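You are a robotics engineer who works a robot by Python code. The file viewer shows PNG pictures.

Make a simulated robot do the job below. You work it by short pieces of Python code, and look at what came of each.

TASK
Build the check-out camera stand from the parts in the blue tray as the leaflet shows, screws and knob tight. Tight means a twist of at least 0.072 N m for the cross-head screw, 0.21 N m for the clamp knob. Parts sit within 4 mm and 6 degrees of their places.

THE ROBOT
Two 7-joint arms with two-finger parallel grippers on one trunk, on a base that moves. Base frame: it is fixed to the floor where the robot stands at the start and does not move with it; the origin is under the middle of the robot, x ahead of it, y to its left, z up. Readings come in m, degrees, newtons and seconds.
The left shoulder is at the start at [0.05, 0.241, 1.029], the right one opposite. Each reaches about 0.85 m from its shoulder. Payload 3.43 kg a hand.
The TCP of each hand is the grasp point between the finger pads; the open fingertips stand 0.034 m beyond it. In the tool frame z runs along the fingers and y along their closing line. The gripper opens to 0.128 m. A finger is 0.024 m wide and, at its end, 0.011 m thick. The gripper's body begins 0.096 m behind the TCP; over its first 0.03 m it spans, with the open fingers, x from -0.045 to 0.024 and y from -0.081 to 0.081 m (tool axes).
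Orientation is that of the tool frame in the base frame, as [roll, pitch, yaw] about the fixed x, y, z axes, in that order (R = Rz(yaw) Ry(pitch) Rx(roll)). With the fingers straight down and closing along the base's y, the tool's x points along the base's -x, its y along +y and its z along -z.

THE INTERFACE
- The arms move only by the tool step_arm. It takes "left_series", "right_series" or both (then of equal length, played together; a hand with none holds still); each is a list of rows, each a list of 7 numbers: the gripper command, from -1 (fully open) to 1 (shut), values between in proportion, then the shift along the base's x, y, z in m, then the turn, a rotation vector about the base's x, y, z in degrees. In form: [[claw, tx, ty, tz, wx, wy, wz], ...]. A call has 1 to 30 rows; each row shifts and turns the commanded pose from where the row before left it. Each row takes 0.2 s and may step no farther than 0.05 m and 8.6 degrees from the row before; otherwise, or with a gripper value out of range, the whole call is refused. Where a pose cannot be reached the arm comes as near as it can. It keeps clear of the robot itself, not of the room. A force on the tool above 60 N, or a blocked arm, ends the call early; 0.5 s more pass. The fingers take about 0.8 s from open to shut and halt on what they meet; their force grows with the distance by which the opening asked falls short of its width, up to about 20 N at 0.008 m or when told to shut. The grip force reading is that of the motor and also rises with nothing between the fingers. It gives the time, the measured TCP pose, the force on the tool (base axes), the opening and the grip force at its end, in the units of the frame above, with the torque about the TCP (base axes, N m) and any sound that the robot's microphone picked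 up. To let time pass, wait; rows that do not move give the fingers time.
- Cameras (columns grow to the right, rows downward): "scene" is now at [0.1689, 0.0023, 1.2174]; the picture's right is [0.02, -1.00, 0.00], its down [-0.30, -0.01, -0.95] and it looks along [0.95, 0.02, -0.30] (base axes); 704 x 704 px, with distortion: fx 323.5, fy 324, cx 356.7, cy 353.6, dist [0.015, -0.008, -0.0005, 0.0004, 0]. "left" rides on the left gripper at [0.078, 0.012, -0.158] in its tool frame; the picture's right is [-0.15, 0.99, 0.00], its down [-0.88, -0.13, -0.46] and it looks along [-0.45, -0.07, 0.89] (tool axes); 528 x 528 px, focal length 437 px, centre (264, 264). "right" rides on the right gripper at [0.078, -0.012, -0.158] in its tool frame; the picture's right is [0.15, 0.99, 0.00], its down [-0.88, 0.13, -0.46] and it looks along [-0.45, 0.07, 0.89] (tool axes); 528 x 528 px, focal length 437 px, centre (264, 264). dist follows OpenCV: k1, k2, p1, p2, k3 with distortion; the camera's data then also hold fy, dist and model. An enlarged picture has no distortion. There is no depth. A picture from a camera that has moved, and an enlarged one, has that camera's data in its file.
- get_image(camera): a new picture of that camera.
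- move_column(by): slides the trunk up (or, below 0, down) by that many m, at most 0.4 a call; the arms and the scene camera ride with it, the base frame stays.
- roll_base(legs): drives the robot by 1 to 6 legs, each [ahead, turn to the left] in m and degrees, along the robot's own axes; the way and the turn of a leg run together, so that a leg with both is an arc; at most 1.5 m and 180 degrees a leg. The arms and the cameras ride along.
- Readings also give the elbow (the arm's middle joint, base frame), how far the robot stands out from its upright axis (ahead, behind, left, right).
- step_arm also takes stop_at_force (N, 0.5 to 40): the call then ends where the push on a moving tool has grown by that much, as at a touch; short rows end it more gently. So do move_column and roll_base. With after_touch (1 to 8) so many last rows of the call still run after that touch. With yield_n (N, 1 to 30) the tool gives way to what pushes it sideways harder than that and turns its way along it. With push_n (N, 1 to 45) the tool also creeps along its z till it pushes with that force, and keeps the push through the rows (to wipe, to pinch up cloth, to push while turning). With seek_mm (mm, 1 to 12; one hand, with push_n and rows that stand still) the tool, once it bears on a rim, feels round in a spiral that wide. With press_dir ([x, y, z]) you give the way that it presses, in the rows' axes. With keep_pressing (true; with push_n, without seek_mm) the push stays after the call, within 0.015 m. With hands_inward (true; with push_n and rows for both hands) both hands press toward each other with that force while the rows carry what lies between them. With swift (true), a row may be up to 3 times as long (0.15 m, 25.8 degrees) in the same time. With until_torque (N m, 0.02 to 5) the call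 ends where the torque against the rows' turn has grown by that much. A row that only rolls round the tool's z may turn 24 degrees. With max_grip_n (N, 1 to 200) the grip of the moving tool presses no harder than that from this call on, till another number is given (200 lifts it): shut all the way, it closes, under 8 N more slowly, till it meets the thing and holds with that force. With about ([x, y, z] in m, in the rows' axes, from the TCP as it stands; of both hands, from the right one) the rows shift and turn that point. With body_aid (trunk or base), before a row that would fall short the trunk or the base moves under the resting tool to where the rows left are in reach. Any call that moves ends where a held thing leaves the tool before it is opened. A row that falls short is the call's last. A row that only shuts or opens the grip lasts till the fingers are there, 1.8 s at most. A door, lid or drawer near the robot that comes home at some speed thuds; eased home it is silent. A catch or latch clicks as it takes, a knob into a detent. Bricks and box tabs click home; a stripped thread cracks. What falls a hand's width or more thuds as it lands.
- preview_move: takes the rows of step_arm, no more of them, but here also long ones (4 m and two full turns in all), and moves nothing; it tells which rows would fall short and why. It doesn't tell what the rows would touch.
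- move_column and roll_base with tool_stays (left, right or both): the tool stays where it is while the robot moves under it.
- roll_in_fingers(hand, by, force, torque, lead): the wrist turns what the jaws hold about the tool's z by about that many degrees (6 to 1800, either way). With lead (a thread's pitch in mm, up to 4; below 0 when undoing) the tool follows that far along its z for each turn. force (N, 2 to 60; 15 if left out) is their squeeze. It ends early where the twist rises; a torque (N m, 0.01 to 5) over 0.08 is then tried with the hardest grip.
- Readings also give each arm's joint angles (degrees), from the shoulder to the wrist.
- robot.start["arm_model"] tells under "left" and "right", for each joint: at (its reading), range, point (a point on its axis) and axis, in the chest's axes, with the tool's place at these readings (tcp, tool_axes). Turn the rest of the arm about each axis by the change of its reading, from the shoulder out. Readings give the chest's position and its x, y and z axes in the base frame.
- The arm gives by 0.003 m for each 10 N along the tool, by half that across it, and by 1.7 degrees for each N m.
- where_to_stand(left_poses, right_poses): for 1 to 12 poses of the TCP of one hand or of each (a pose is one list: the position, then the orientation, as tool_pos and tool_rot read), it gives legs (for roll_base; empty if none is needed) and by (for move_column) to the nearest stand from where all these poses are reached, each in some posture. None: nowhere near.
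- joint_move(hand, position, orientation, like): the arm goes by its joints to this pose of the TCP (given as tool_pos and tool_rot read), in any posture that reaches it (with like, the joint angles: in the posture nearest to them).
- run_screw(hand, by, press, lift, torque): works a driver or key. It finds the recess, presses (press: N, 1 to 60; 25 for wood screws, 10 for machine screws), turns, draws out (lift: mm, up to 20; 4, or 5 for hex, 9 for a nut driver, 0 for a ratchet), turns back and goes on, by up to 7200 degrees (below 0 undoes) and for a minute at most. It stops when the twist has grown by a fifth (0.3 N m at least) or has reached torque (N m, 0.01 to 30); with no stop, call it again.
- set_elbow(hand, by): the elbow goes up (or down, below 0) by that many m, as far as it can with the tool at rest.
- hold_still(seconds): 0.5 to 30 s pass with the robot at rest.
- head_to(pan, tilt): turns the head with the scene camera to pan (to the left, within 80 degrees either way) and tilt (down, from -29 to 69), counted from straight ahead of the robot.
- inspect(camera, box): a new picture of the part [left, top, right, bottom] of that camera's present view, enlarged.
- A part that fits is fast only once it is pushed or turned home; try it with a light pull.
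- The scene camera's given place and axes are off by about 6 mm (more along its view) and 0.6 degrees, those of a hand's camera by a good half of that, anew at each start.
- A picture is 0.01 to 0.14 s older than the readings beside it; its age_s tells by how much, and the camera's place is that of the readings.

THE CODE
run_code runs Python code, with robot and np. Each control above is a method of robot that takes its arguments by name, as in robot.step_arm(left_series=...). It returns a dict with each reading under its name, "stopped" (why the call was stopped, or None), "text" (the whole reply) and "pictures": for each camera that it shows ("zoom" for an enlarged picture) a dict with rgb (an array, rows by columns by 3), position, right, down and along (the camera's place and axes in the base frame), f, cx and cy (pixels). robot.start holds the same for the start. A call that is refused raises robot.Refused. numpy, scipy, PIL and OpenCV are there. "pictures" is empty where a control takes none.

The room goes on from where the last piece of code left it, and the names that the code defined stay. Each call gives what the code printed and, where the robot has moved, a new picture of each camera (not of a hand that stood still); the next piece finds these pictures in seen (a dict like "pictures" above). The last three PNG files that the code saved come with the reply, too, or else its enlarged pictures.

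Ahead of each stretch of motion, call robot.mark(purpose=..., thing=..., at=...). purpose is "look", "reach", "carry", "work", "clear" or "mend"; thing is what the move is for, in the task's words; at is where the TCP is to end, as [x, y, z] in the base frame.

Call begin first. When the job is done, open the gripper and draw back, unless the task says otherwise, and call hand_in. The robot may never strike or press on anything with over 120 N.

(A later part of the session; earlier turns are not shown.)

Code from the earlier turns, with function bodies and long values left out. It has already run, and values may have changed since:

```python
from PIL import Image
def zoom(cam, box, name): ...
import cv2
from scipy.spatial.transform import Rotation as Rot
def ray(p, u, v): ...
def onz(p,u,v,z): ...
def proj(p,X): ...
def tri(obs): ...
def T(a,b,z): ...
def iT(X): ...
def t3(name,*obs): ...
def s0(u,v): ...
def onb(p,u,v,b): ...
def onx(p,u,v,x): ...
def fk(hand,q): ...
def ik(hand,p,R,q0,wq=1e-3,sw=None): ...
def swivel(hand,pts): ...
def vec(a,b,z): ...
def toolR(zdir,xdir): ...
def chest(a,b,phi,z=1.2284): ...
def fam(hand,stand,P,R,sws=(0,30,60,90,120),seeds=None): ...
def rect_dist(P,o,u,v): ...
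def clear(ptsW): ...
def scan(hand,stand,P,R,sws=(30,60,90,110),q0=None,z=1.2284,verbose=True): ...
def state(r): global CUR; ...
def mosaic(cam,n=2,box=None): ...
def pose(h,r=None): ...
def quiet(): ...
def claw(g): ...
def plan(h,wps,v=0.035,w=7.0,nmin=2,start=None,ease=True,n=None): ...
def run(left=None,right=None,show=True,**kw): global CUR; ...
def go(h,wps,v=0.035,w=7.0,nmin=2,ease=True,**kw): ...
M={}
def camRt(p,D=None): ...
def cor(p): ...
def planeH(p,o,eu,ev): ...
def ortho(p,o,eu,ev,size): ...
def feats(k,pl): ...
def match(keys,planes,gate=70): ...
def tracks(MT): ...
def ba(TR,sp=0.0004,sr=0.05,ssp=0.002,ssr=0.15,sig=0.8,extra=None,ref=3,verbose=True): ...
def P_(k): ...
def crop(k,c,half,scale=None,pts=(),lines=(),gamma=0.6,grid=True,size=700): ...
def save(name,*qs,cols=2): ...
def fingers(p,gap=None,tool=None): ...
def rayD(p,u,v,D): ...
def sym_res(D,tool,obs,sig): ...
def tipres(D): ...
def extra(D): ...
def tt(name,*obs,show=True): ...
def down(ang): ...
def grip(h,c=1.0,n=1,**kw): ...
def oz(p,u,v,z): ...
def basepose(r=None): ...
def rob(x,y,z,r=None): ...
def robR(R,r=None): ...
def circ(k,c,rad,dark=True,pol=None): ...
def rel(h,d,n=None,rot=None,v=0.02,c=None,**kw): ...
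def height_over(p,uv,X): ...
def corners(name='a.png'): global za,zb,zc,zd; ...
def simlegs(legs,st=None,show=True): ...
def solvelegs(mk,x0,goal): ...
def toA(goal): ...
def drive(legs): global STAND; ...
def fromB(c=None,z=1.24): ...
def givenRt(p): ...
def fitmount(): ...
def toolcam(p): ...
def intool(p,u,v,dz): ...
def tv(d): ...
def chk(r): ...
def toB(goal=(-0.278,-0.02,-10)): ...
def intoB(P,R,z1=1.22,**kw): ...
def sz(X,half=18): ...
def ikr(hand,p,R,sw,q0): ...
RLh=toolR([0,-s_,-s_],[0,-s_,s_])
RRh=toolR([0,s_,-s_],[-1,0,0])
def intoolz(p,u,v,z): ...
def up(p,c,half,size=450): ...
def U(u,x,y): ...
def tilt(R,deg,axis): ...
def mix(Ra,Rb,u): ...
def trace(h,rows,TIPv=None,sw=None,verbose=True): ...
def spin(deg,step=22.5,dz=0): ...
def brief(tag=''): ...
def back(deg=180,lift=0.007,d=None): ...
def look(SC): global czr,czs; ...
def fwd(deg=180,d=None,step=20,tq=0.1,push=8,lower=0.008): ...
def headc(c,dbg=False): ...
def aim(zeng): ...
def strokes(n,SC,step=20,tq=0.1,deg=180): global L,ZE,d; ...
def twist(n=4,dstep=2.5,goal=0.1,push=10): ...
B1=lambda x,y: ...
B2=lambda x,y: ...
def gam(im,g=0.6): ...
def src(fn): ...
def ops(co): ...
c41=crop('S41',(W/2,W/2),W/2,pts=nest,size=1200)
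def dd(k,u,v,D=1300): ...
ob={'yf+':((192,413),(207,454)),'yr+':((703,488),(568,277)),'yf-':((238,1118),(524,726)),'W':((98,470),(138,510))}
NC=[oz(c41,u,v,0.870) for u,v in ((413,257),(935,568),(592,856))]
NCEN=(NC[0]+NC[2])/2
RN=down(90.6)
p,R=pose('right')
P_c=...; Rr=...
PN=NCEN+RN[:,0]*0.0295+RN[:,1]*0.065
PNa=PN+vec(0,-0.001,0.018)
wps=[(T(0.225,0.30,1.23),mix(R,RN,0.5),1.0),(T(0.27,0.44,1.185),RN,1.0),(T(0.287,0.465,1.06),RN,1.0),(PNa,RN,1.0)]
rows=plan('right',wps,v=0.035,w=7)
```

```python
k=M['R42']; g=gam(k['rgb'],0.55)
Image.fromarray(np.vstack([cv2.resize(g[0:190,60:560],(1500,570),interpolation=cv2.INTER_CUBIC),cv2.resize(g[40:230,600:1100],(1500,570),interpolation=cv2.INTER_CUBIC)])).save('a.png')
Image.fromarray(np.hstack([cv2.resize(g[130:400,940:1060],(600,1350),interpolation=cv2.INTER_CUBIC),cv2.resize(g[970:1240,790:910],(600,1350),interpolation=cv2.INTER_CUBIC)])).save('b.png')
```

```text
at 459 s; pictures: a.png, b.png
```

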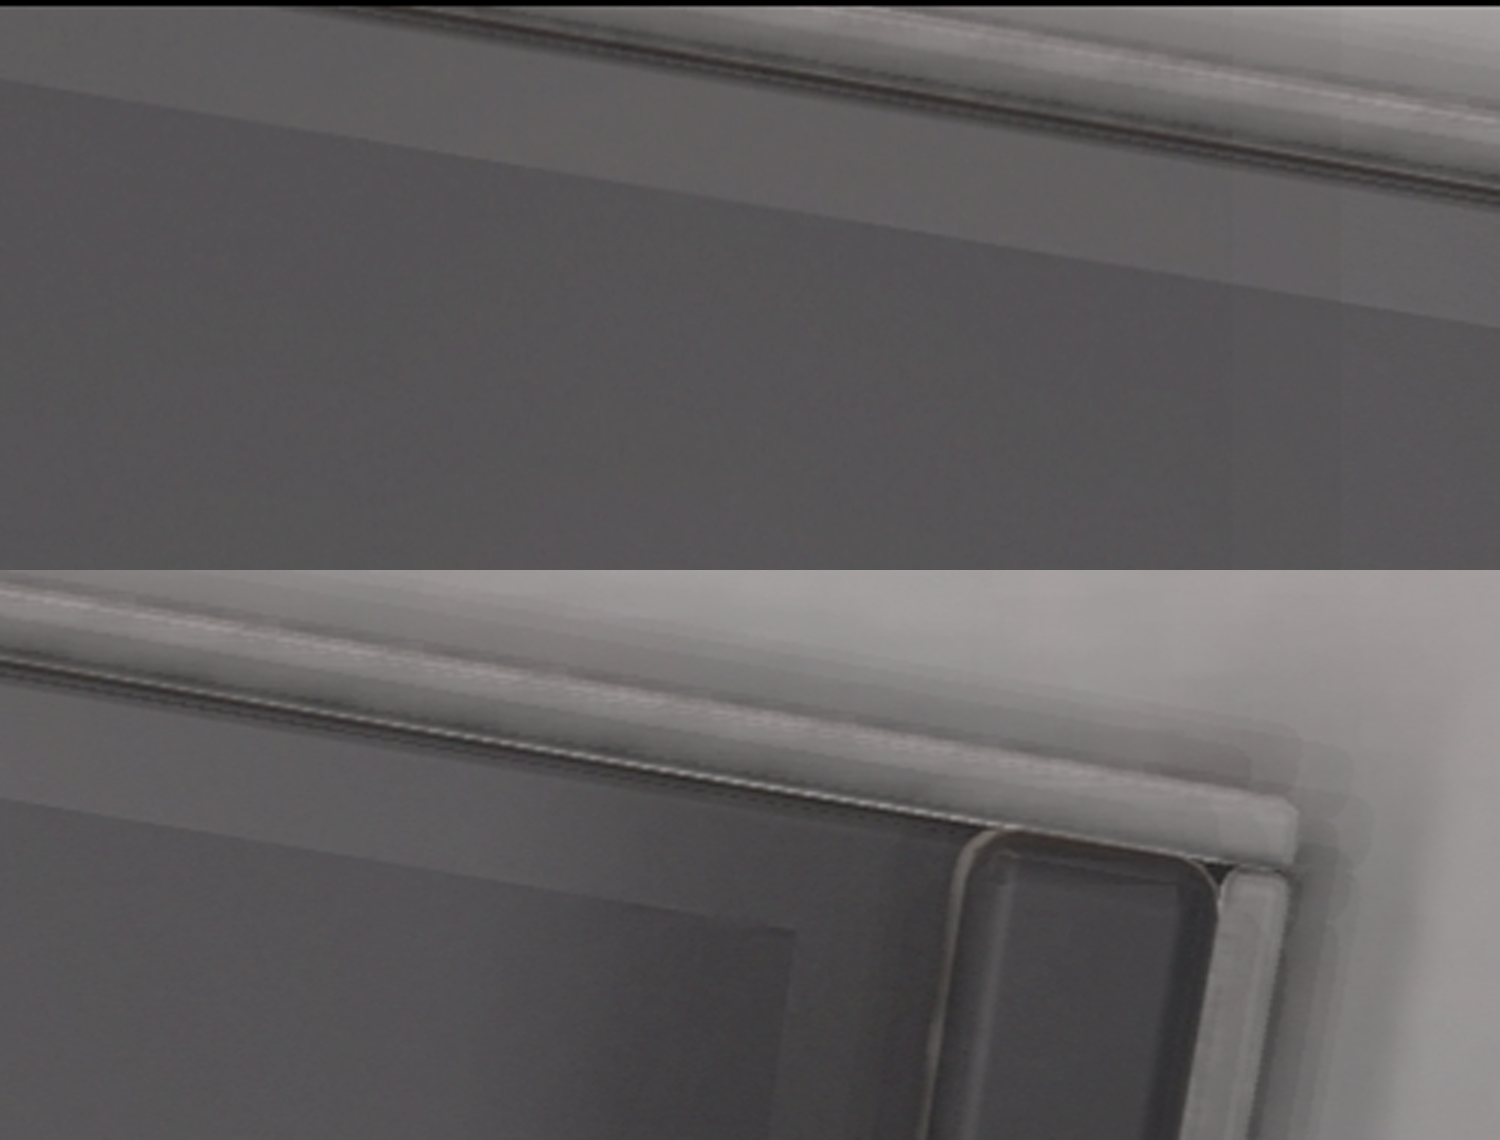

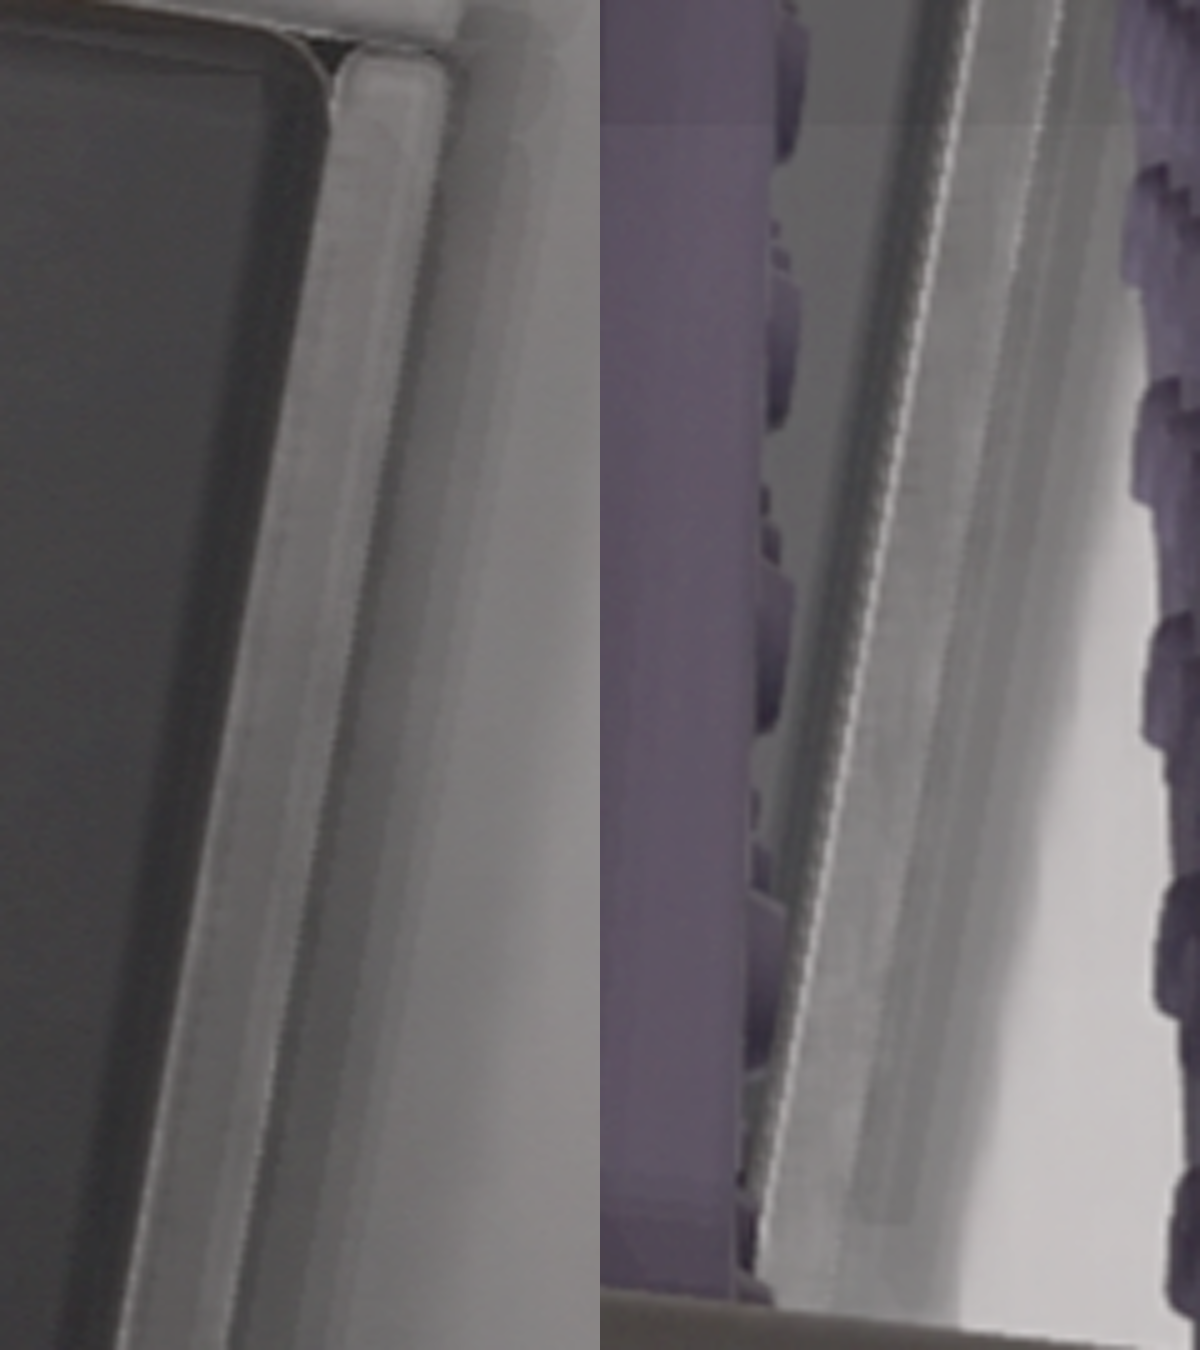

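```python
p,R=pose('right'); zr_=p[2]-0.8700
def tz(u,v,z): return np.round(intoolz(k,u,v,z),4)
print('rim +a outer',tz(360,5,zr_),tz(560,39.3,zr_),tz(600,45,zr_),tz(1030,116.7,zr_))
print('platen +a',tz(175,2.7,0.037),tz(560,62.7,0.037),tz(600,70,0.037),tz(930,125.3,0.037))
print('rim rear outer',tz(940+443/5,130+100/5,zr_),tz(940+228/5,130+1340/5,zr_),tz(790+(1062-600)/5,970+5/5,zr_),tz(790+(843-600)/5,970+1290/5,zr_))
print('rim rear inner',tz(940+335/5,130+90/5,zr_))
print('fence rear',tz(940+330/5,130+130/5,0.0215),tz(940+118/5,130+1340/5,0.0215),tz(790+(968-600)/5,970+5/5,0.0215),tz(790+(758-600)/5,970+1260/5,0.0215))
# scene view, far corners
S_=M['S42']
for nm_,uv_,z_ in (('rim f-',(668,966),0.870),('rim r-',(1056,644),0.870),('pl f- bottom',(657,915),p[2]-0.0405),('pl r- bottom',(1035,606),p[2]-0.0405)):
    print(nm_,np.round(iT(oz(S_,*uv_,z_)),4))
```

```text
rim +a outer [ 0.0815 -0.0777  0.0566] [ 0.0815 -0.0521  0.0566] [ 0.0817 -0.0469  0.0566] [0.0819 0.0101 0.0566]
platen +a [ 0.0782 -0.0931  0.037 ] [ 0.0787 -0.0484  0.037 ] [ 0.0787 -0.0436  0.037 ] [ 0.0788 -0.0038  0.037 ]
rim rear outer [0.078  0.0107 0.0566] [0.0456 0.0111 0.0566] [-0.0525  0.0115  0.0566] [-0.1117  0.0123  0.0566]
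rim rear inner [0.0778 0.0078 0.0566]
fence rear [0.0769 0.0045 0.0215] [0.0504 0.0045 0.0215] [-0.0316  0.0048  0.0215] [-0.0797  0.0052  0.0215]
rim f- [0.1507 0.3328 0.87  ]
rim r- [0.1489 0.4771 0.87  ]
pl f- bottom [0.1533 0.3322 0.8861]
pl r- bottom [0.1521 0.4705 0.8861]
at 459 s; pictures: none, as the robot has not moved
```

```python
d0=R[:,0]*(-0.0007)+R[:,1]*0.0026
rows=[[1.0,*(d0+vec(0,0,-0.006)),0,0,0],[1.0,0,0,-0.005,0,0,0]]+[[1.0,0,0,-0.0015,0,0,0]]*9
robot.mark(purpose='carry',thing='platen',at=list(PN))
r=run(right=rows,stop_at_force=4)
print(r['stopped'],r['right_wrist_force'],r['right_wrist_torque'])
M['R43']=mosaic('right',3,[0,0,450,400]); M['S43']=mosaic('scene',2,[280,320,430,470])
Image.fromarray(gam(M['R43']['rgb'])).save('R43.png'); Image.fromarray(gam(M['S43']['rgb'])).save('S43.png')
```

```text
t 461.5 stop stopped in row 9 (right hand): the force on the tool changed by as much as was asked; the commanded pose now lies on the row's line, as far along as the tool got | base [-0.283 -0.027] phi -10.0 out [0.578, 0.28, 0.599, 0.655] cz 1.2323
 left: tcp [ 0.0344 -0.4141  1.2202] rot [-180.   -44.9  -32.9] gap 0.0195 gf 20.1 F [-0.8 -0.5 -0.9] q [ 126.   82. -102.   95.  -39.   97.  -64.] elb [-0.27 -0.58  1.26]
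 right: tcp [0.29   0.4734 0.9108] rot [180.   -0.1  46.3] gap 0.0097 gf 20.1 F [-0.1  0.4 -1.6] q [  97.   64. -122.   56.  -73.   71.   -1.] elb [0.   0.45 1.24]
 >> right joints allow a turn about the tool's z of: [170.0, -170.0]
 >> stops so far: 1
 >> stopped in row 9 (right hand): the force on the tool changed by as much as was asked; the commanded pose now lies on the row's line, as far along as the tool got
stopped in row 9 (right hand): the force on the tool changed by as much as was asked; the commanded pose now lies on the row's line, as far along as the tool got [0.2, -0.3, -1.6] [-0.02, -0.16, -0.03]
at 461 s; pictures: scene, right, R43.png, S43.png
```

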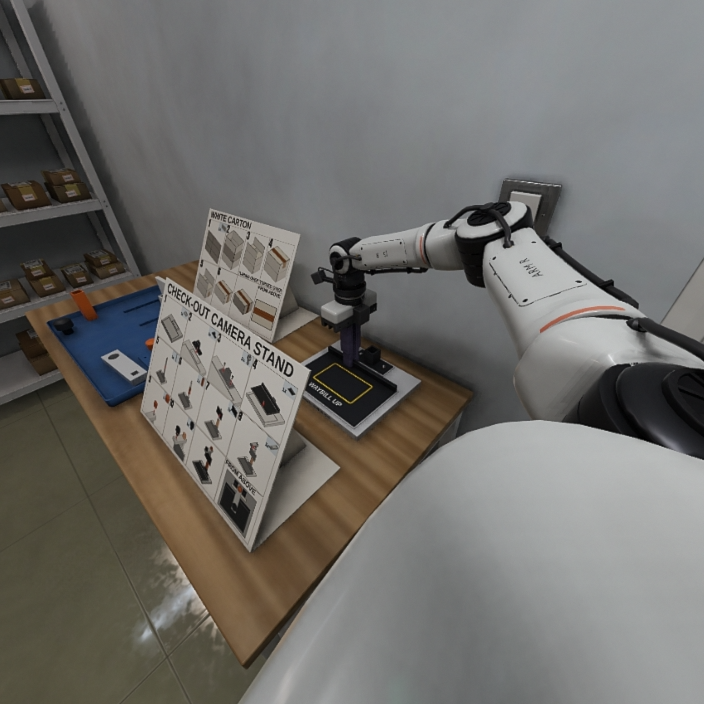

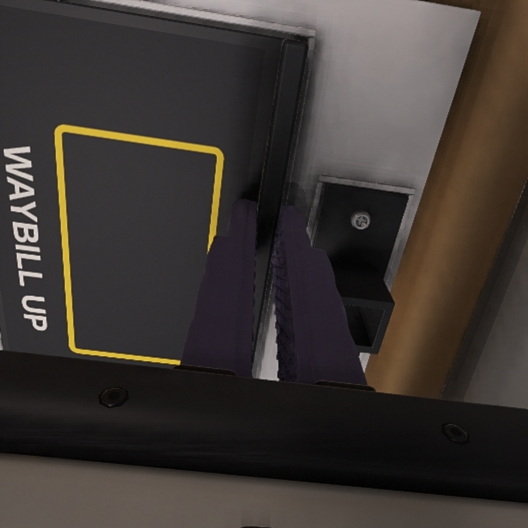

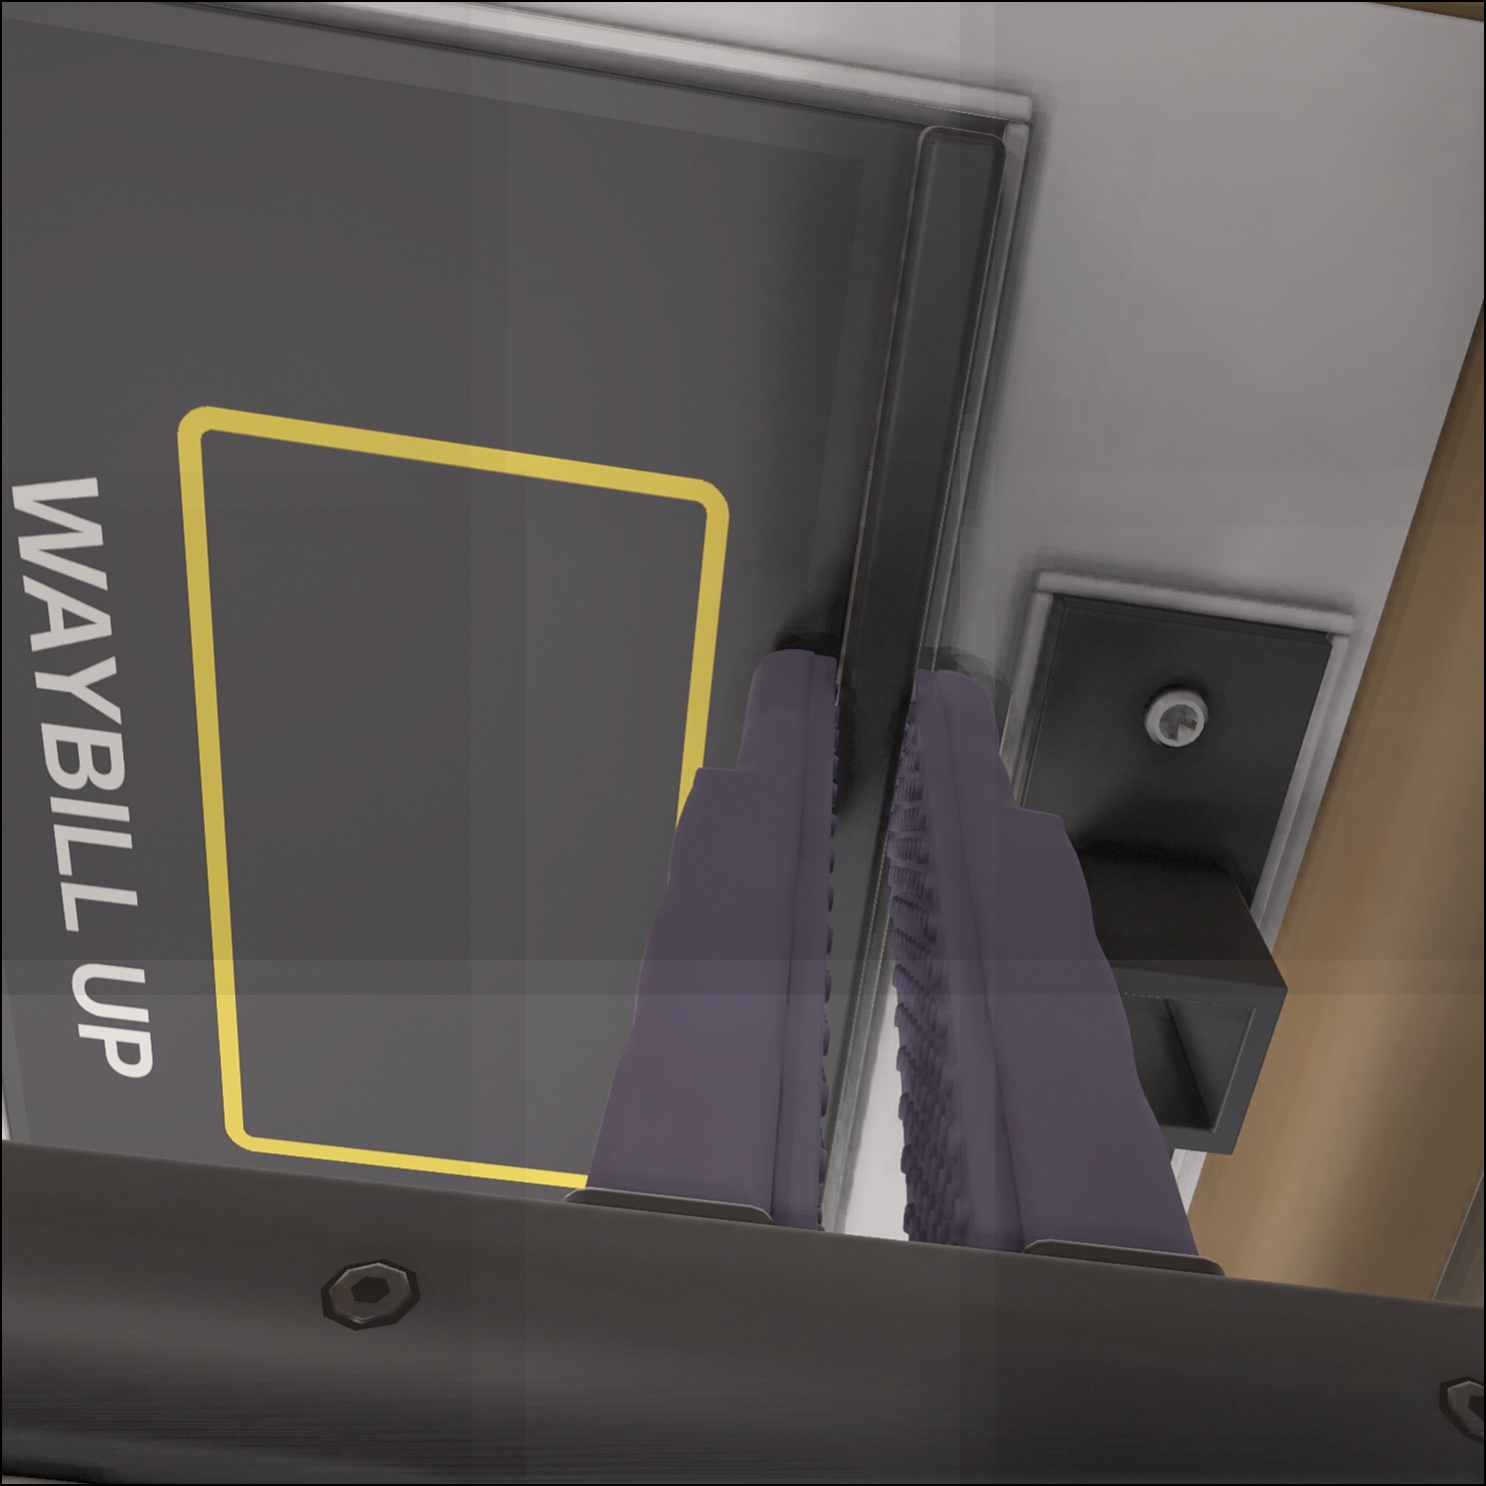

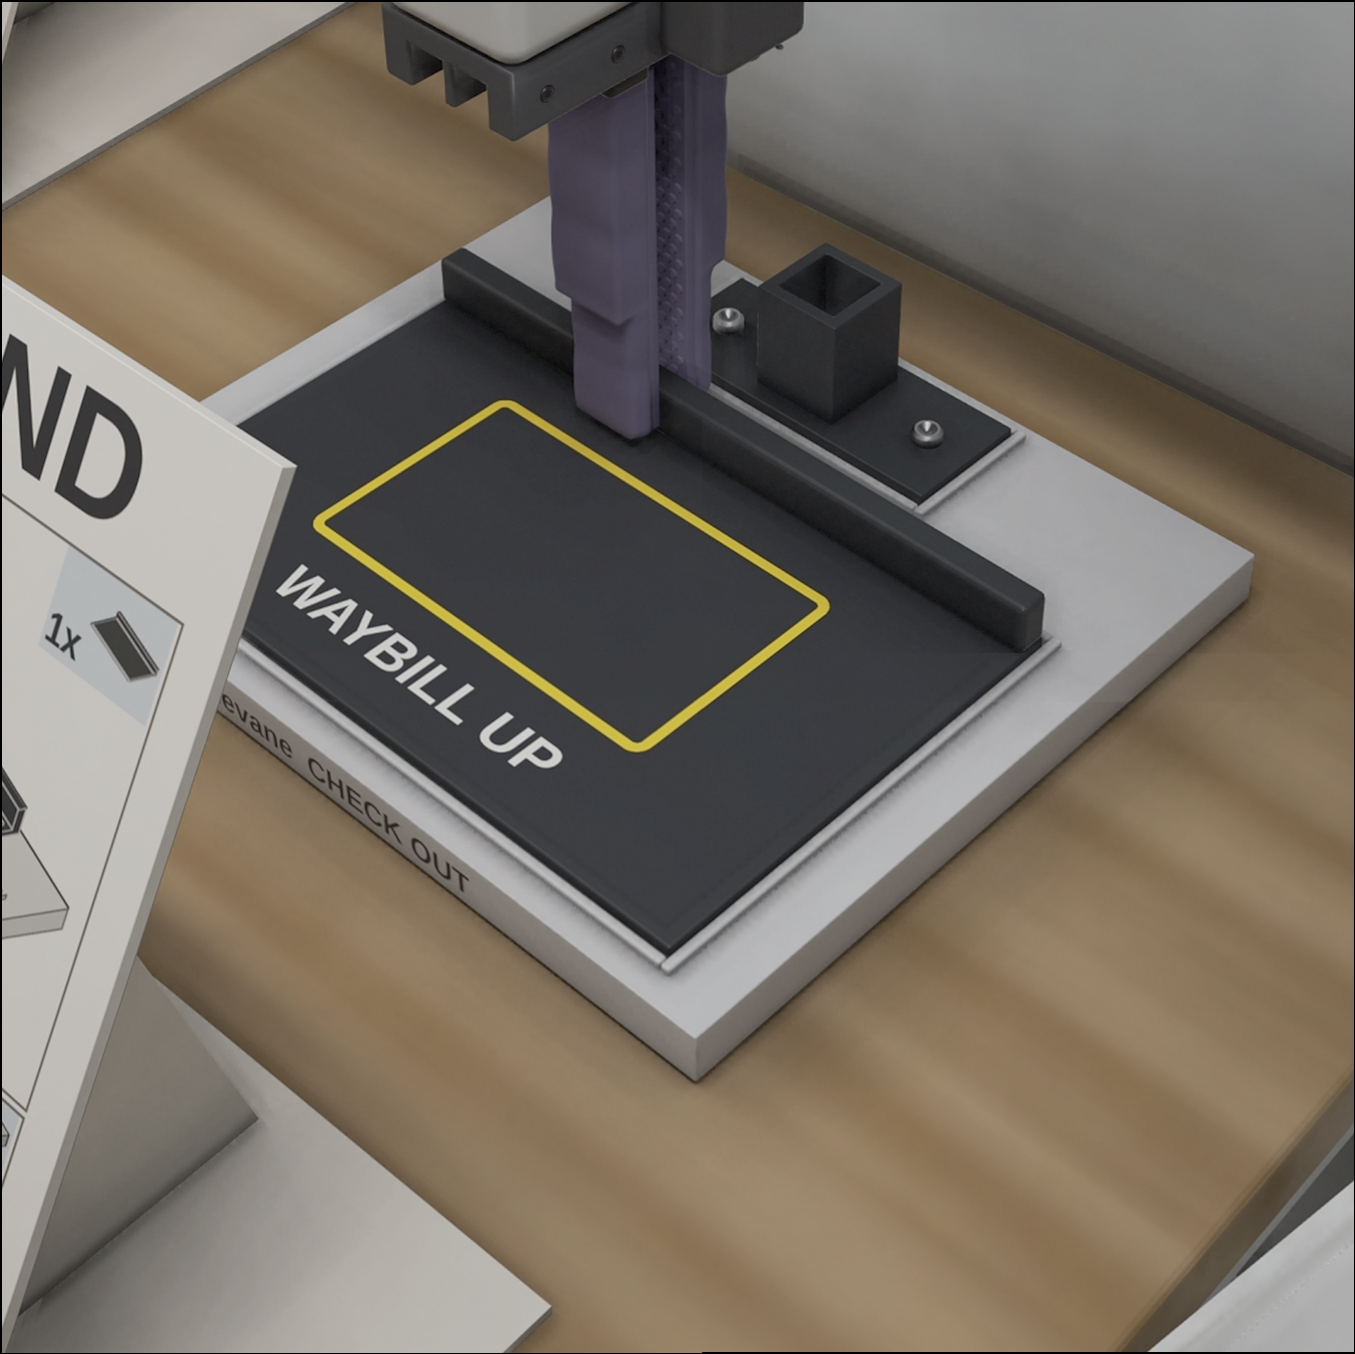

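```python
za=sz(T(0.1503,0.3325,0.871),14); zb=sz(T(0.1494,0.4776,0.875),14); zc=sz(T(0.3717,0.4782,0.875),14)
def full(z_,size=700,gamma=0.55,**kw):
    W=z_['rgb'].shape[1]; return crop(z_,(W/2,W/2),W/2,size=size,gamma=gamma,grid=False,**kw)
zd=robot.inspect(camera='right',box=[240,0,340,100])['pictures']['zoom']
ims=[full(za)['rgb'],full(zb)['rgb'],full(zc)['rgb'],cv2.resize(gam(zd['rgb'],0.5),(700,700),interpolation=cv2.INTER_CUBIC)]
Image.fromarray(np.vstack([np.hstack(ims[:2]),np.hstack(ims[2:])])).save('a.png')
```

```text
at 461 s; pictures: a.png
```

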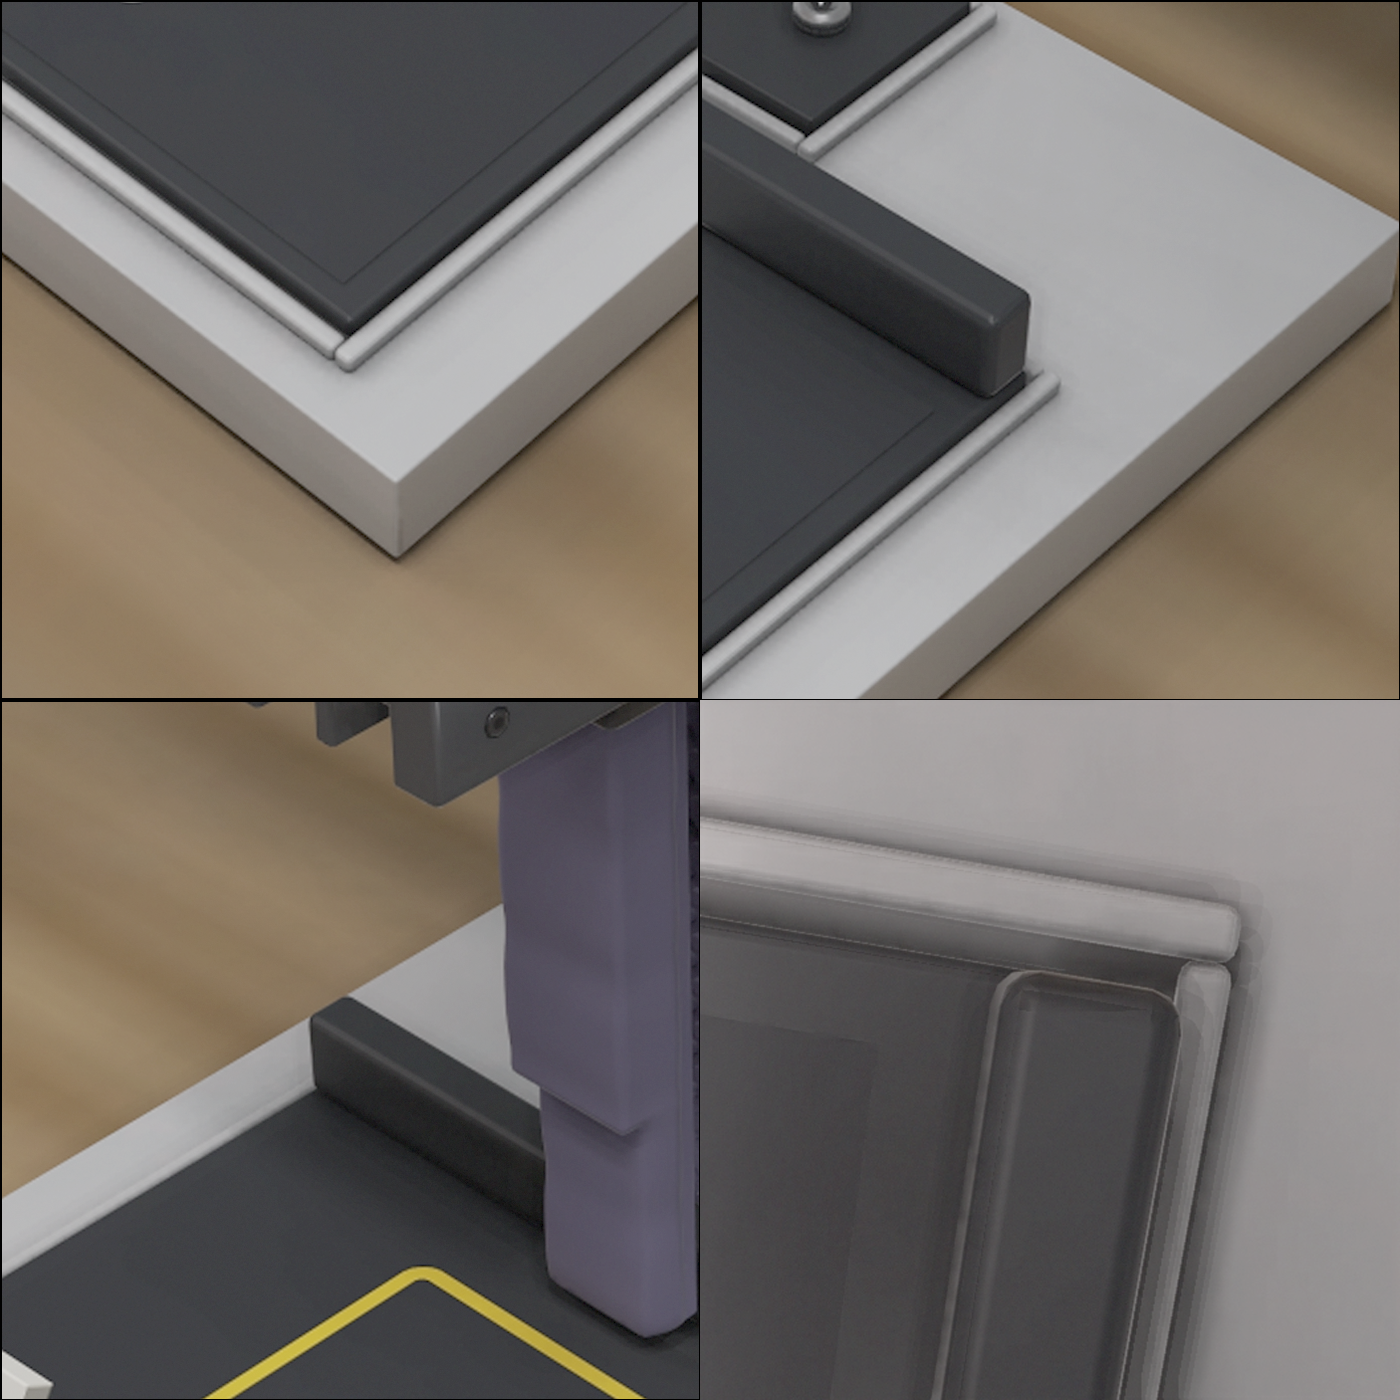

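```python
robot.mark(purpose='work',thing='platen',at=list(PN))
p,R=pose('right')
d0=R[:,0]*0.0006-R[:,1]*0.0003
rows=[[1.0,*(d0+vec(0,0,-0.0015)),0,0,0]]+[[1.0,0,0,-0.0015,0,0,0]]*3+[[1.0,0,0,0,0,0,0]]*2
r=run(right=rows)
print(r['right_wrist_force'],r['right_wrist_torque'], [ (k_,r[k_]) for k_ in r if 'sound' in k_ or 'heard' in k_])
za=sz(T(0.1503,0.3325,0.871),14); zb=sz(T(0.1494,0.4776,0.875),14); zc=sz(T(0.3717,0.4782,0.875),14)
zd=robot.inspect(camera='right',box=[240,0,340,100])['pictures']['zoom']
ims=[full(za)['rgb'],full(zb)['rgb'],full(zc)['rgb'],cv2.resize(gam(zd['rgb'],0.5),(700,700),interpolation=cv2.INTER_CUBIC)]
Image.fromarray(np.vstack([np.hstack(ims[:2]),np.hstack(ims[2:])])).save('a.png')
```

```text
t 462.7 stop None | base [-0.283 -0.027] phi -10.0 out [0.578, 0.28, 0.6, 0.655] cz 1.2319
 left: tcp [ 0.0337 -0.4144  1.2201] rot [-179.9  -44.9  -33. ] gap 0.0195 gf 19.7 F [-0.4  0.1 -1.2] q [ 126.   82. -102.   95.  -39.   97.  -64.] elb [-0.27 -0.58  1.26]
 right: tcp [0.2891 0.4712 0.9109] rot [-179.9    0.    46.3] gap 0.0097 gf 19.6 F [-1.4  0.7  5.4] q [  96.   64. -122.   56.  -72.   71.   -1.] elb [0.01 0.44 1.24]
 >> left_mean force: [-0.16, -0.39, -1.18]
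 >> right_mean force: [0.04, -1.23, 6.16]
 >> right joints allow a turn about the tool's z of: [170.0, -170.0]
 >> stops so far: 1
[-0.5, -1.5, 5.4] [0.07, -0.21, 0.06] []
at 463 s; pictures: scene, a.png
```

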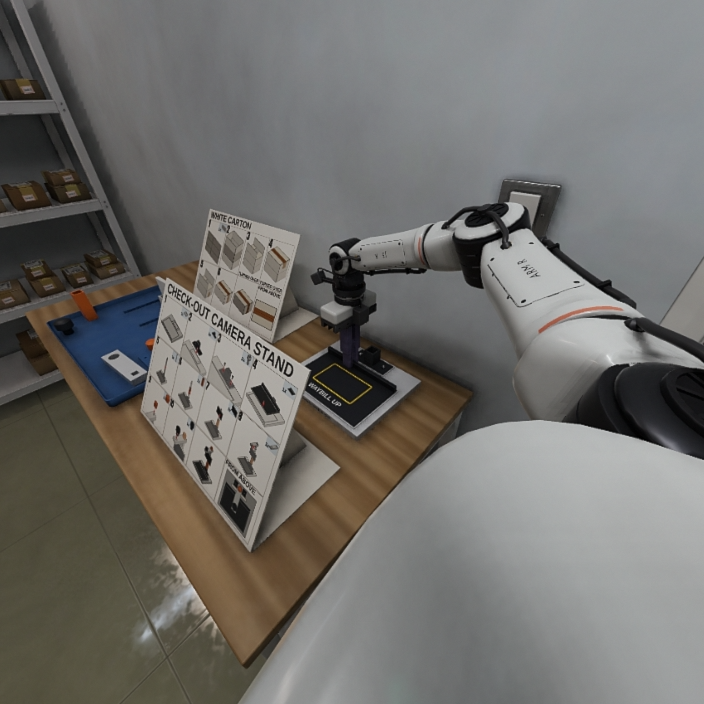

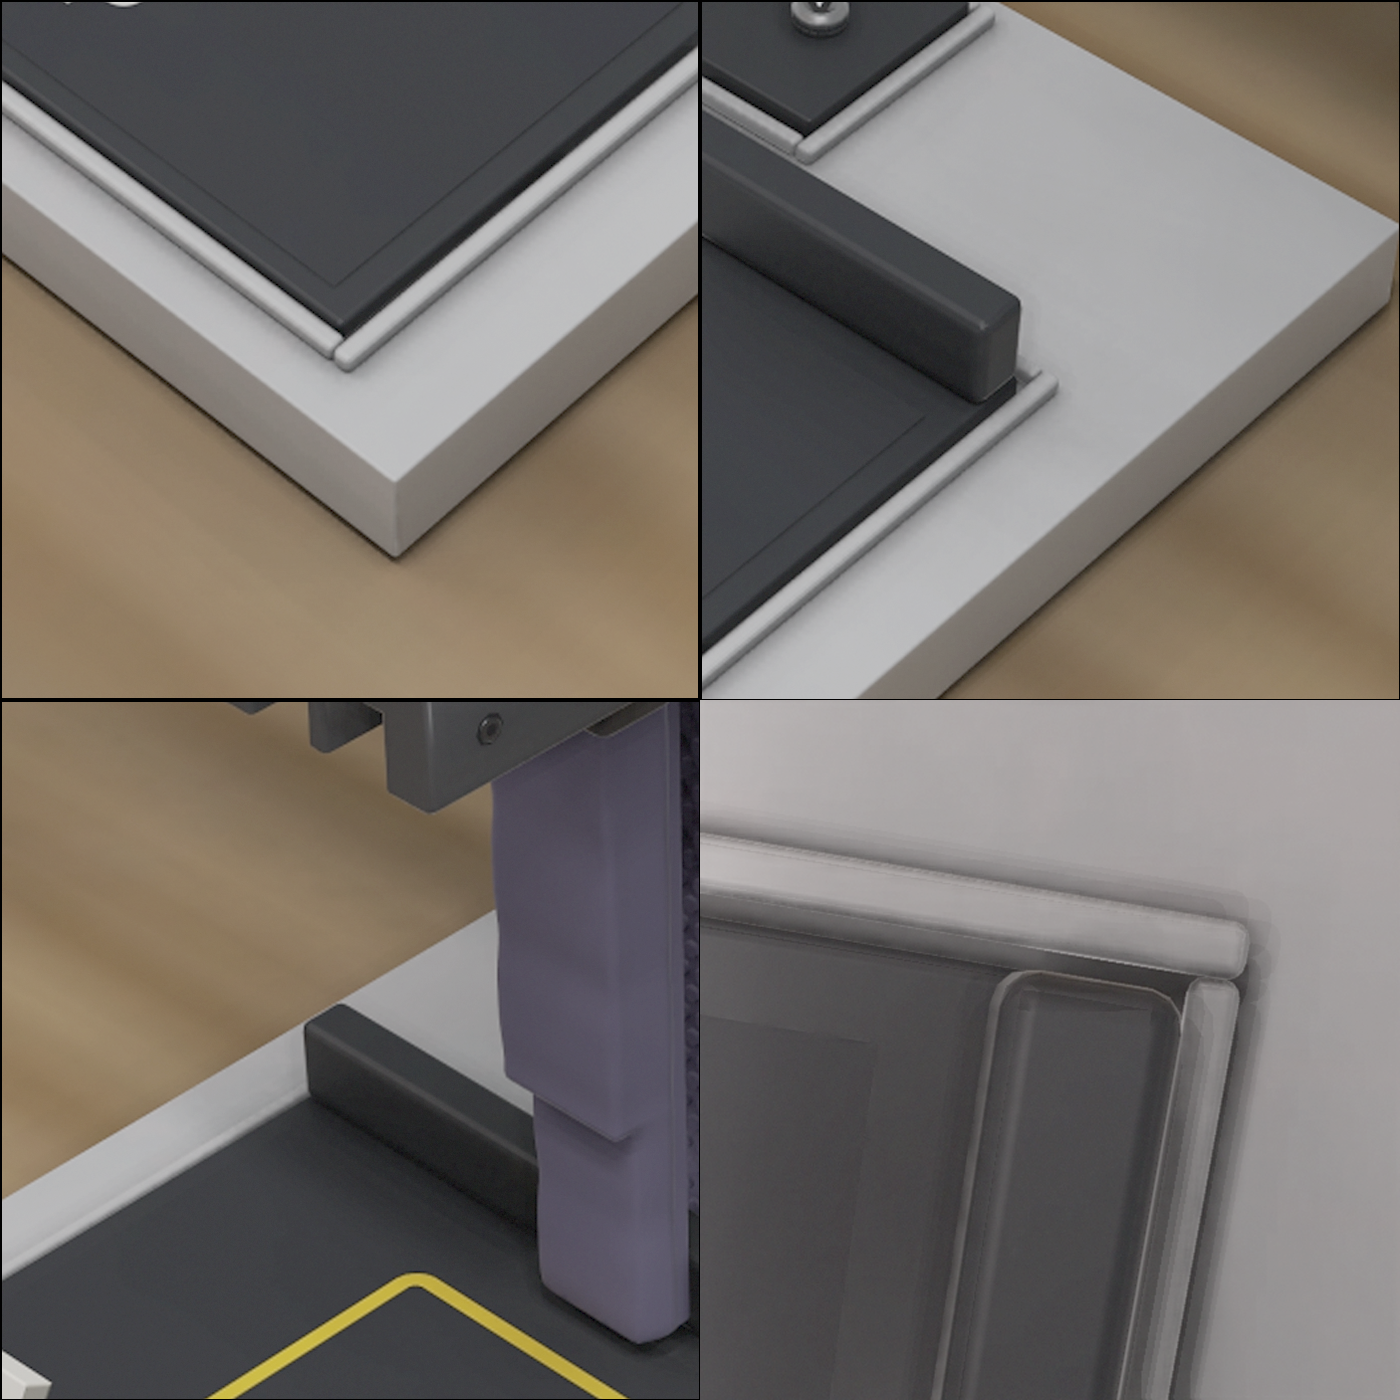

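```python
PLh=rob(0.42,0.18,1.15); RLw=robR(RLh)
axP=RLw[:,0]
SG=0.124
PRg2=PLh+RLw[:,2]*0.0295+axP*SG
RRg2=robR(RRh)
print(np.round(RRg2[:,2]@axP,3), iT(PRg2))
PRa=PRg2+axP*0.095
p,R=pose('right')
g0=claw(0.021); g1=claw(0.04)
wps=[(p+vec(0,-0.003,0.06),R,g0),(T(0.28,0.44,1.08),down(55),g1),(T(0.24,0.36,1.21),down(5),g1),(T(0.20,0.16,1.27),mix(down(-60),RRg2,0.15),g1),(PRa,RRg2,g1)]
rrows=plan('right',wps,v=0.04,w=8.2)
print(len(rrows)); trace('right',rrows)
lrows=plan('left',[(PLh,RLw,1.0)],n=len(rrows))
print(len(lrows)); 
print(robot.preview_move(left_series=lrows[:30],right_series=rrows[:30])['text'][:500])
```

```text
-1.0 [ 0.1195 -0.1668  1.2169]
30
2 [0.29 0.46 0.99] [ 117.   63. -136.   62.  -69.   77.   -6.] err 0 0 elb [-0.01  0.45  1.29] clr [0.19  0.267 0.1  ] tip 
5 [0.28 0.44 1.07] [ 132.   61. -146.   65.  -65.   83.  -27.] err 0 0 elb [-0.02  0.44  1.33] clr [0.203 0.313 0.105] tip 
8 [0.26 0.41 1.13] [ 142.   59. -147.   71.  -64.   90.  -45.] err 0 0 elb [-0.03  0.44  1.36] clr [0.213 0.373 0.108] tip 
11 [0.25 0.37 1.19] [ 150.   55. -147.   75.  -61.   96.  -63.] err 0 0 elb [-0.04  0.43  1.39] clr [0.221 0.44  0.118] tip 
14 [0.23 0.31 1.22] [ 155.   51. -147.   81.  -55.   96.  -79.] err 0 0 elb [-0.05  0.42  1.41] clr [0.226 0.495 0.131] tip 
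17 [0.22 0.25 1.24] [ 156.   47. -142.   85.  -49.   94.  -94.] err 0 0 elb [-0.05  0.4   1.43] clr [0.227 0.545 0.147] tip 
20 [0.2  0.18 1.26] [ 152.   43. -133.   86.  -46.   95. -108.] err 0 0 elb [-0.04  0.38  1.44] clr [0.225 0.592 0.167] tip 
23 [0.18 0.08 1.27] [ 150.   41. -126.   91.  -37.   85. -116.] err 0 0 elb [-0.03  0.37  1.44] clr [0.224 0.62  0.179] tip 
26 [ 0.15 -0.03  1.28] [ 143.   38. -118.   96.  -29.   68. -124.] err 0 0 elb [-0.01  0.35  1.43] clr [0.217 0.619 0.195] tip 
29 [ 0.13 -0.1   1.28] [ 137.   34. -112.   96.  -24.   57. -132.] err 0 0 elb [0.02 0.33 1.42] clr [0.208 0.605 0.219] tip 
30
every row is in reach
at 463 s; pictures: scene
```

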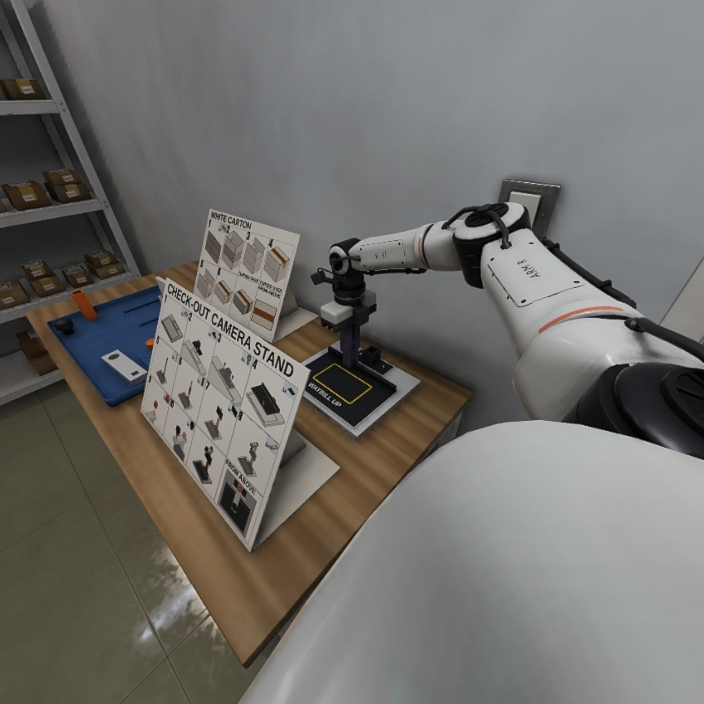

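```python
robot.mark(purpose='clear',thing='platen',at=list(p+vec(0,-0.003,0.06)))
r=run(right=[[g0,0,0,0.003,0,0,0],[g0,0,0,0,0,0,0]],show=False)
print(r['right_finger_gap'],r['right_wrist_force'])
if r['right_finger_gap']>0.016:
    p,R=pose('right')
    wps=[(p+vec(0,-0.003,0.06),R,g0),(T(0.28,0.44,1.08),down(55),g1),(T(0.24,0.36,1.21),down(5),g1),(T(0.20,0.16,1.27),mix(down(-60),RRg2,0.15),g1),(PRa,RRg2,g1)]
    rrows=plan('right',wps,n=30)
    lrows=plan('left',[(PLh,RLw,1.0)],n=30)
    print(max(np.linalg.norm(x[4:]) for x in rrows),max(np.linalg.norm(x[1:4]) for x in rrows))
    robot.mark(purpose='reach',thing='post',at=list(PRg2))
    r=run(left=lrows,right=rrows)
```

```text
0.0205 [0.6, -0.3, 1.0]
7.813086012393983 0.03906543006196986
t 470.7 stop None | base [-0.283 -0.027] phi -10.0 out [0.484, 0.28, 0.587, 0.474] cz 1.2323
 left: tcp [ 0.1011 -0.2737  1.1507] rot [-179.6  -45.1  -33.3] gap 0.0195 gf 20.1 F [ 0.5 -0.5 -1.4] q [ 115.   68. -105.  108.  -42.   67.  -56.] elb [-0.2  -0.57  1.29]
 right: tcp [ 0.13   -0.1009  1.2821] rot [ 134.8    0.  -123.4] gap 0.0398 gf 0.0 F [-0.2 -0.8  0.4] q [ 114.   36.  -82.   97.  -48.   68. -115.] elb [0.07 0.33 1.34]
 >> left joints allow a turn about the tool's z of: [120.0, -240.0]
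 >> right joints allow a turn about the tool's z of: [330.0, -60.0]
 >> stops so far: 1
at 471 s; pictures: scene, right, left
```

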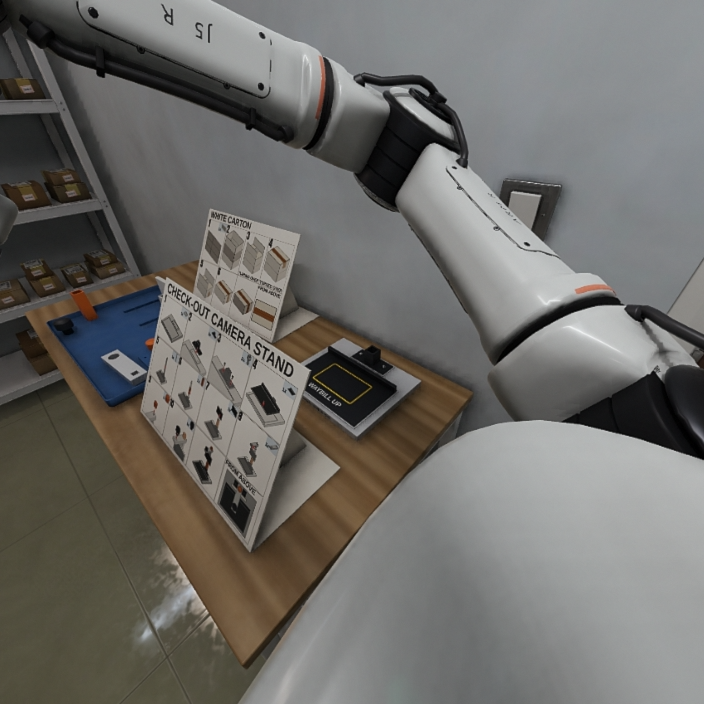

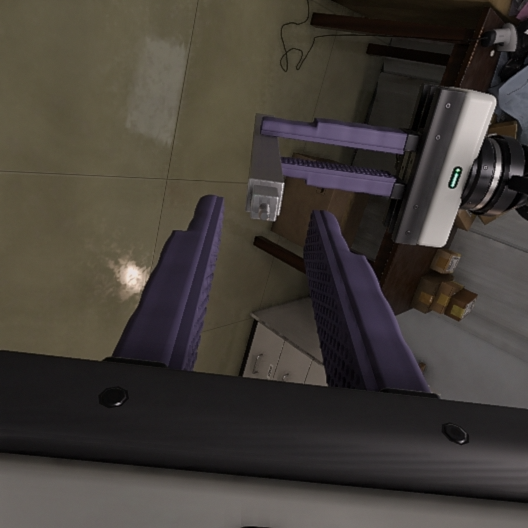

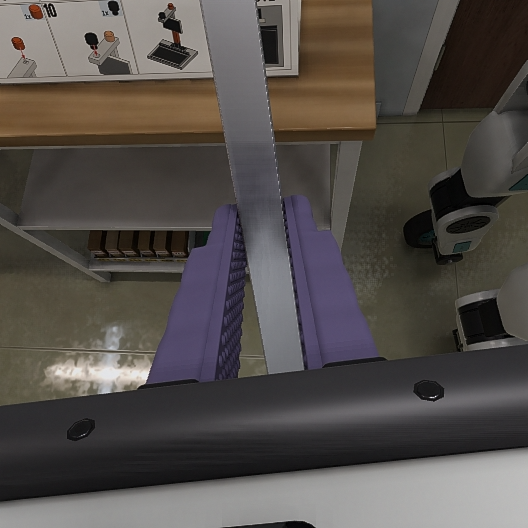

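```python
M['R44']=mosaic('right',2,[190,95,340,245]); k=M['R44']
p,R=pose('right'); pl_,Rl=pose('left')
def postpts(s,h=0.0097,zc=0.0295): return [pl_+Rl@np.array([s,sy*h,zc+sz_*h]) for sy,sz_ in ((1,1),(1,-1),(-1,-1),(-1,1))]
pts=postpts(0.138)+postpts(-0.10)+postpts(0.155,0.00675)+[pl_+Rl@np.array([0.167,0,0.0295])]
c44=full(k,size=1200,pts=pts); save('a.png',c44,cols=1)
print(np.round(R.T@(pl_+Rl@np.array([0.138,0,0.0295])-p),4),np.round(R.T@Rl,4))
```

```text
[-0.0007  0.0014  0.0788] [[-0.0012  1.     -0.0082]
 [ 0.0052 -0.0082 -1.    ]
 [-1.     -0.0013 -0.0052]]
at 471 s; pictures: a.png
```

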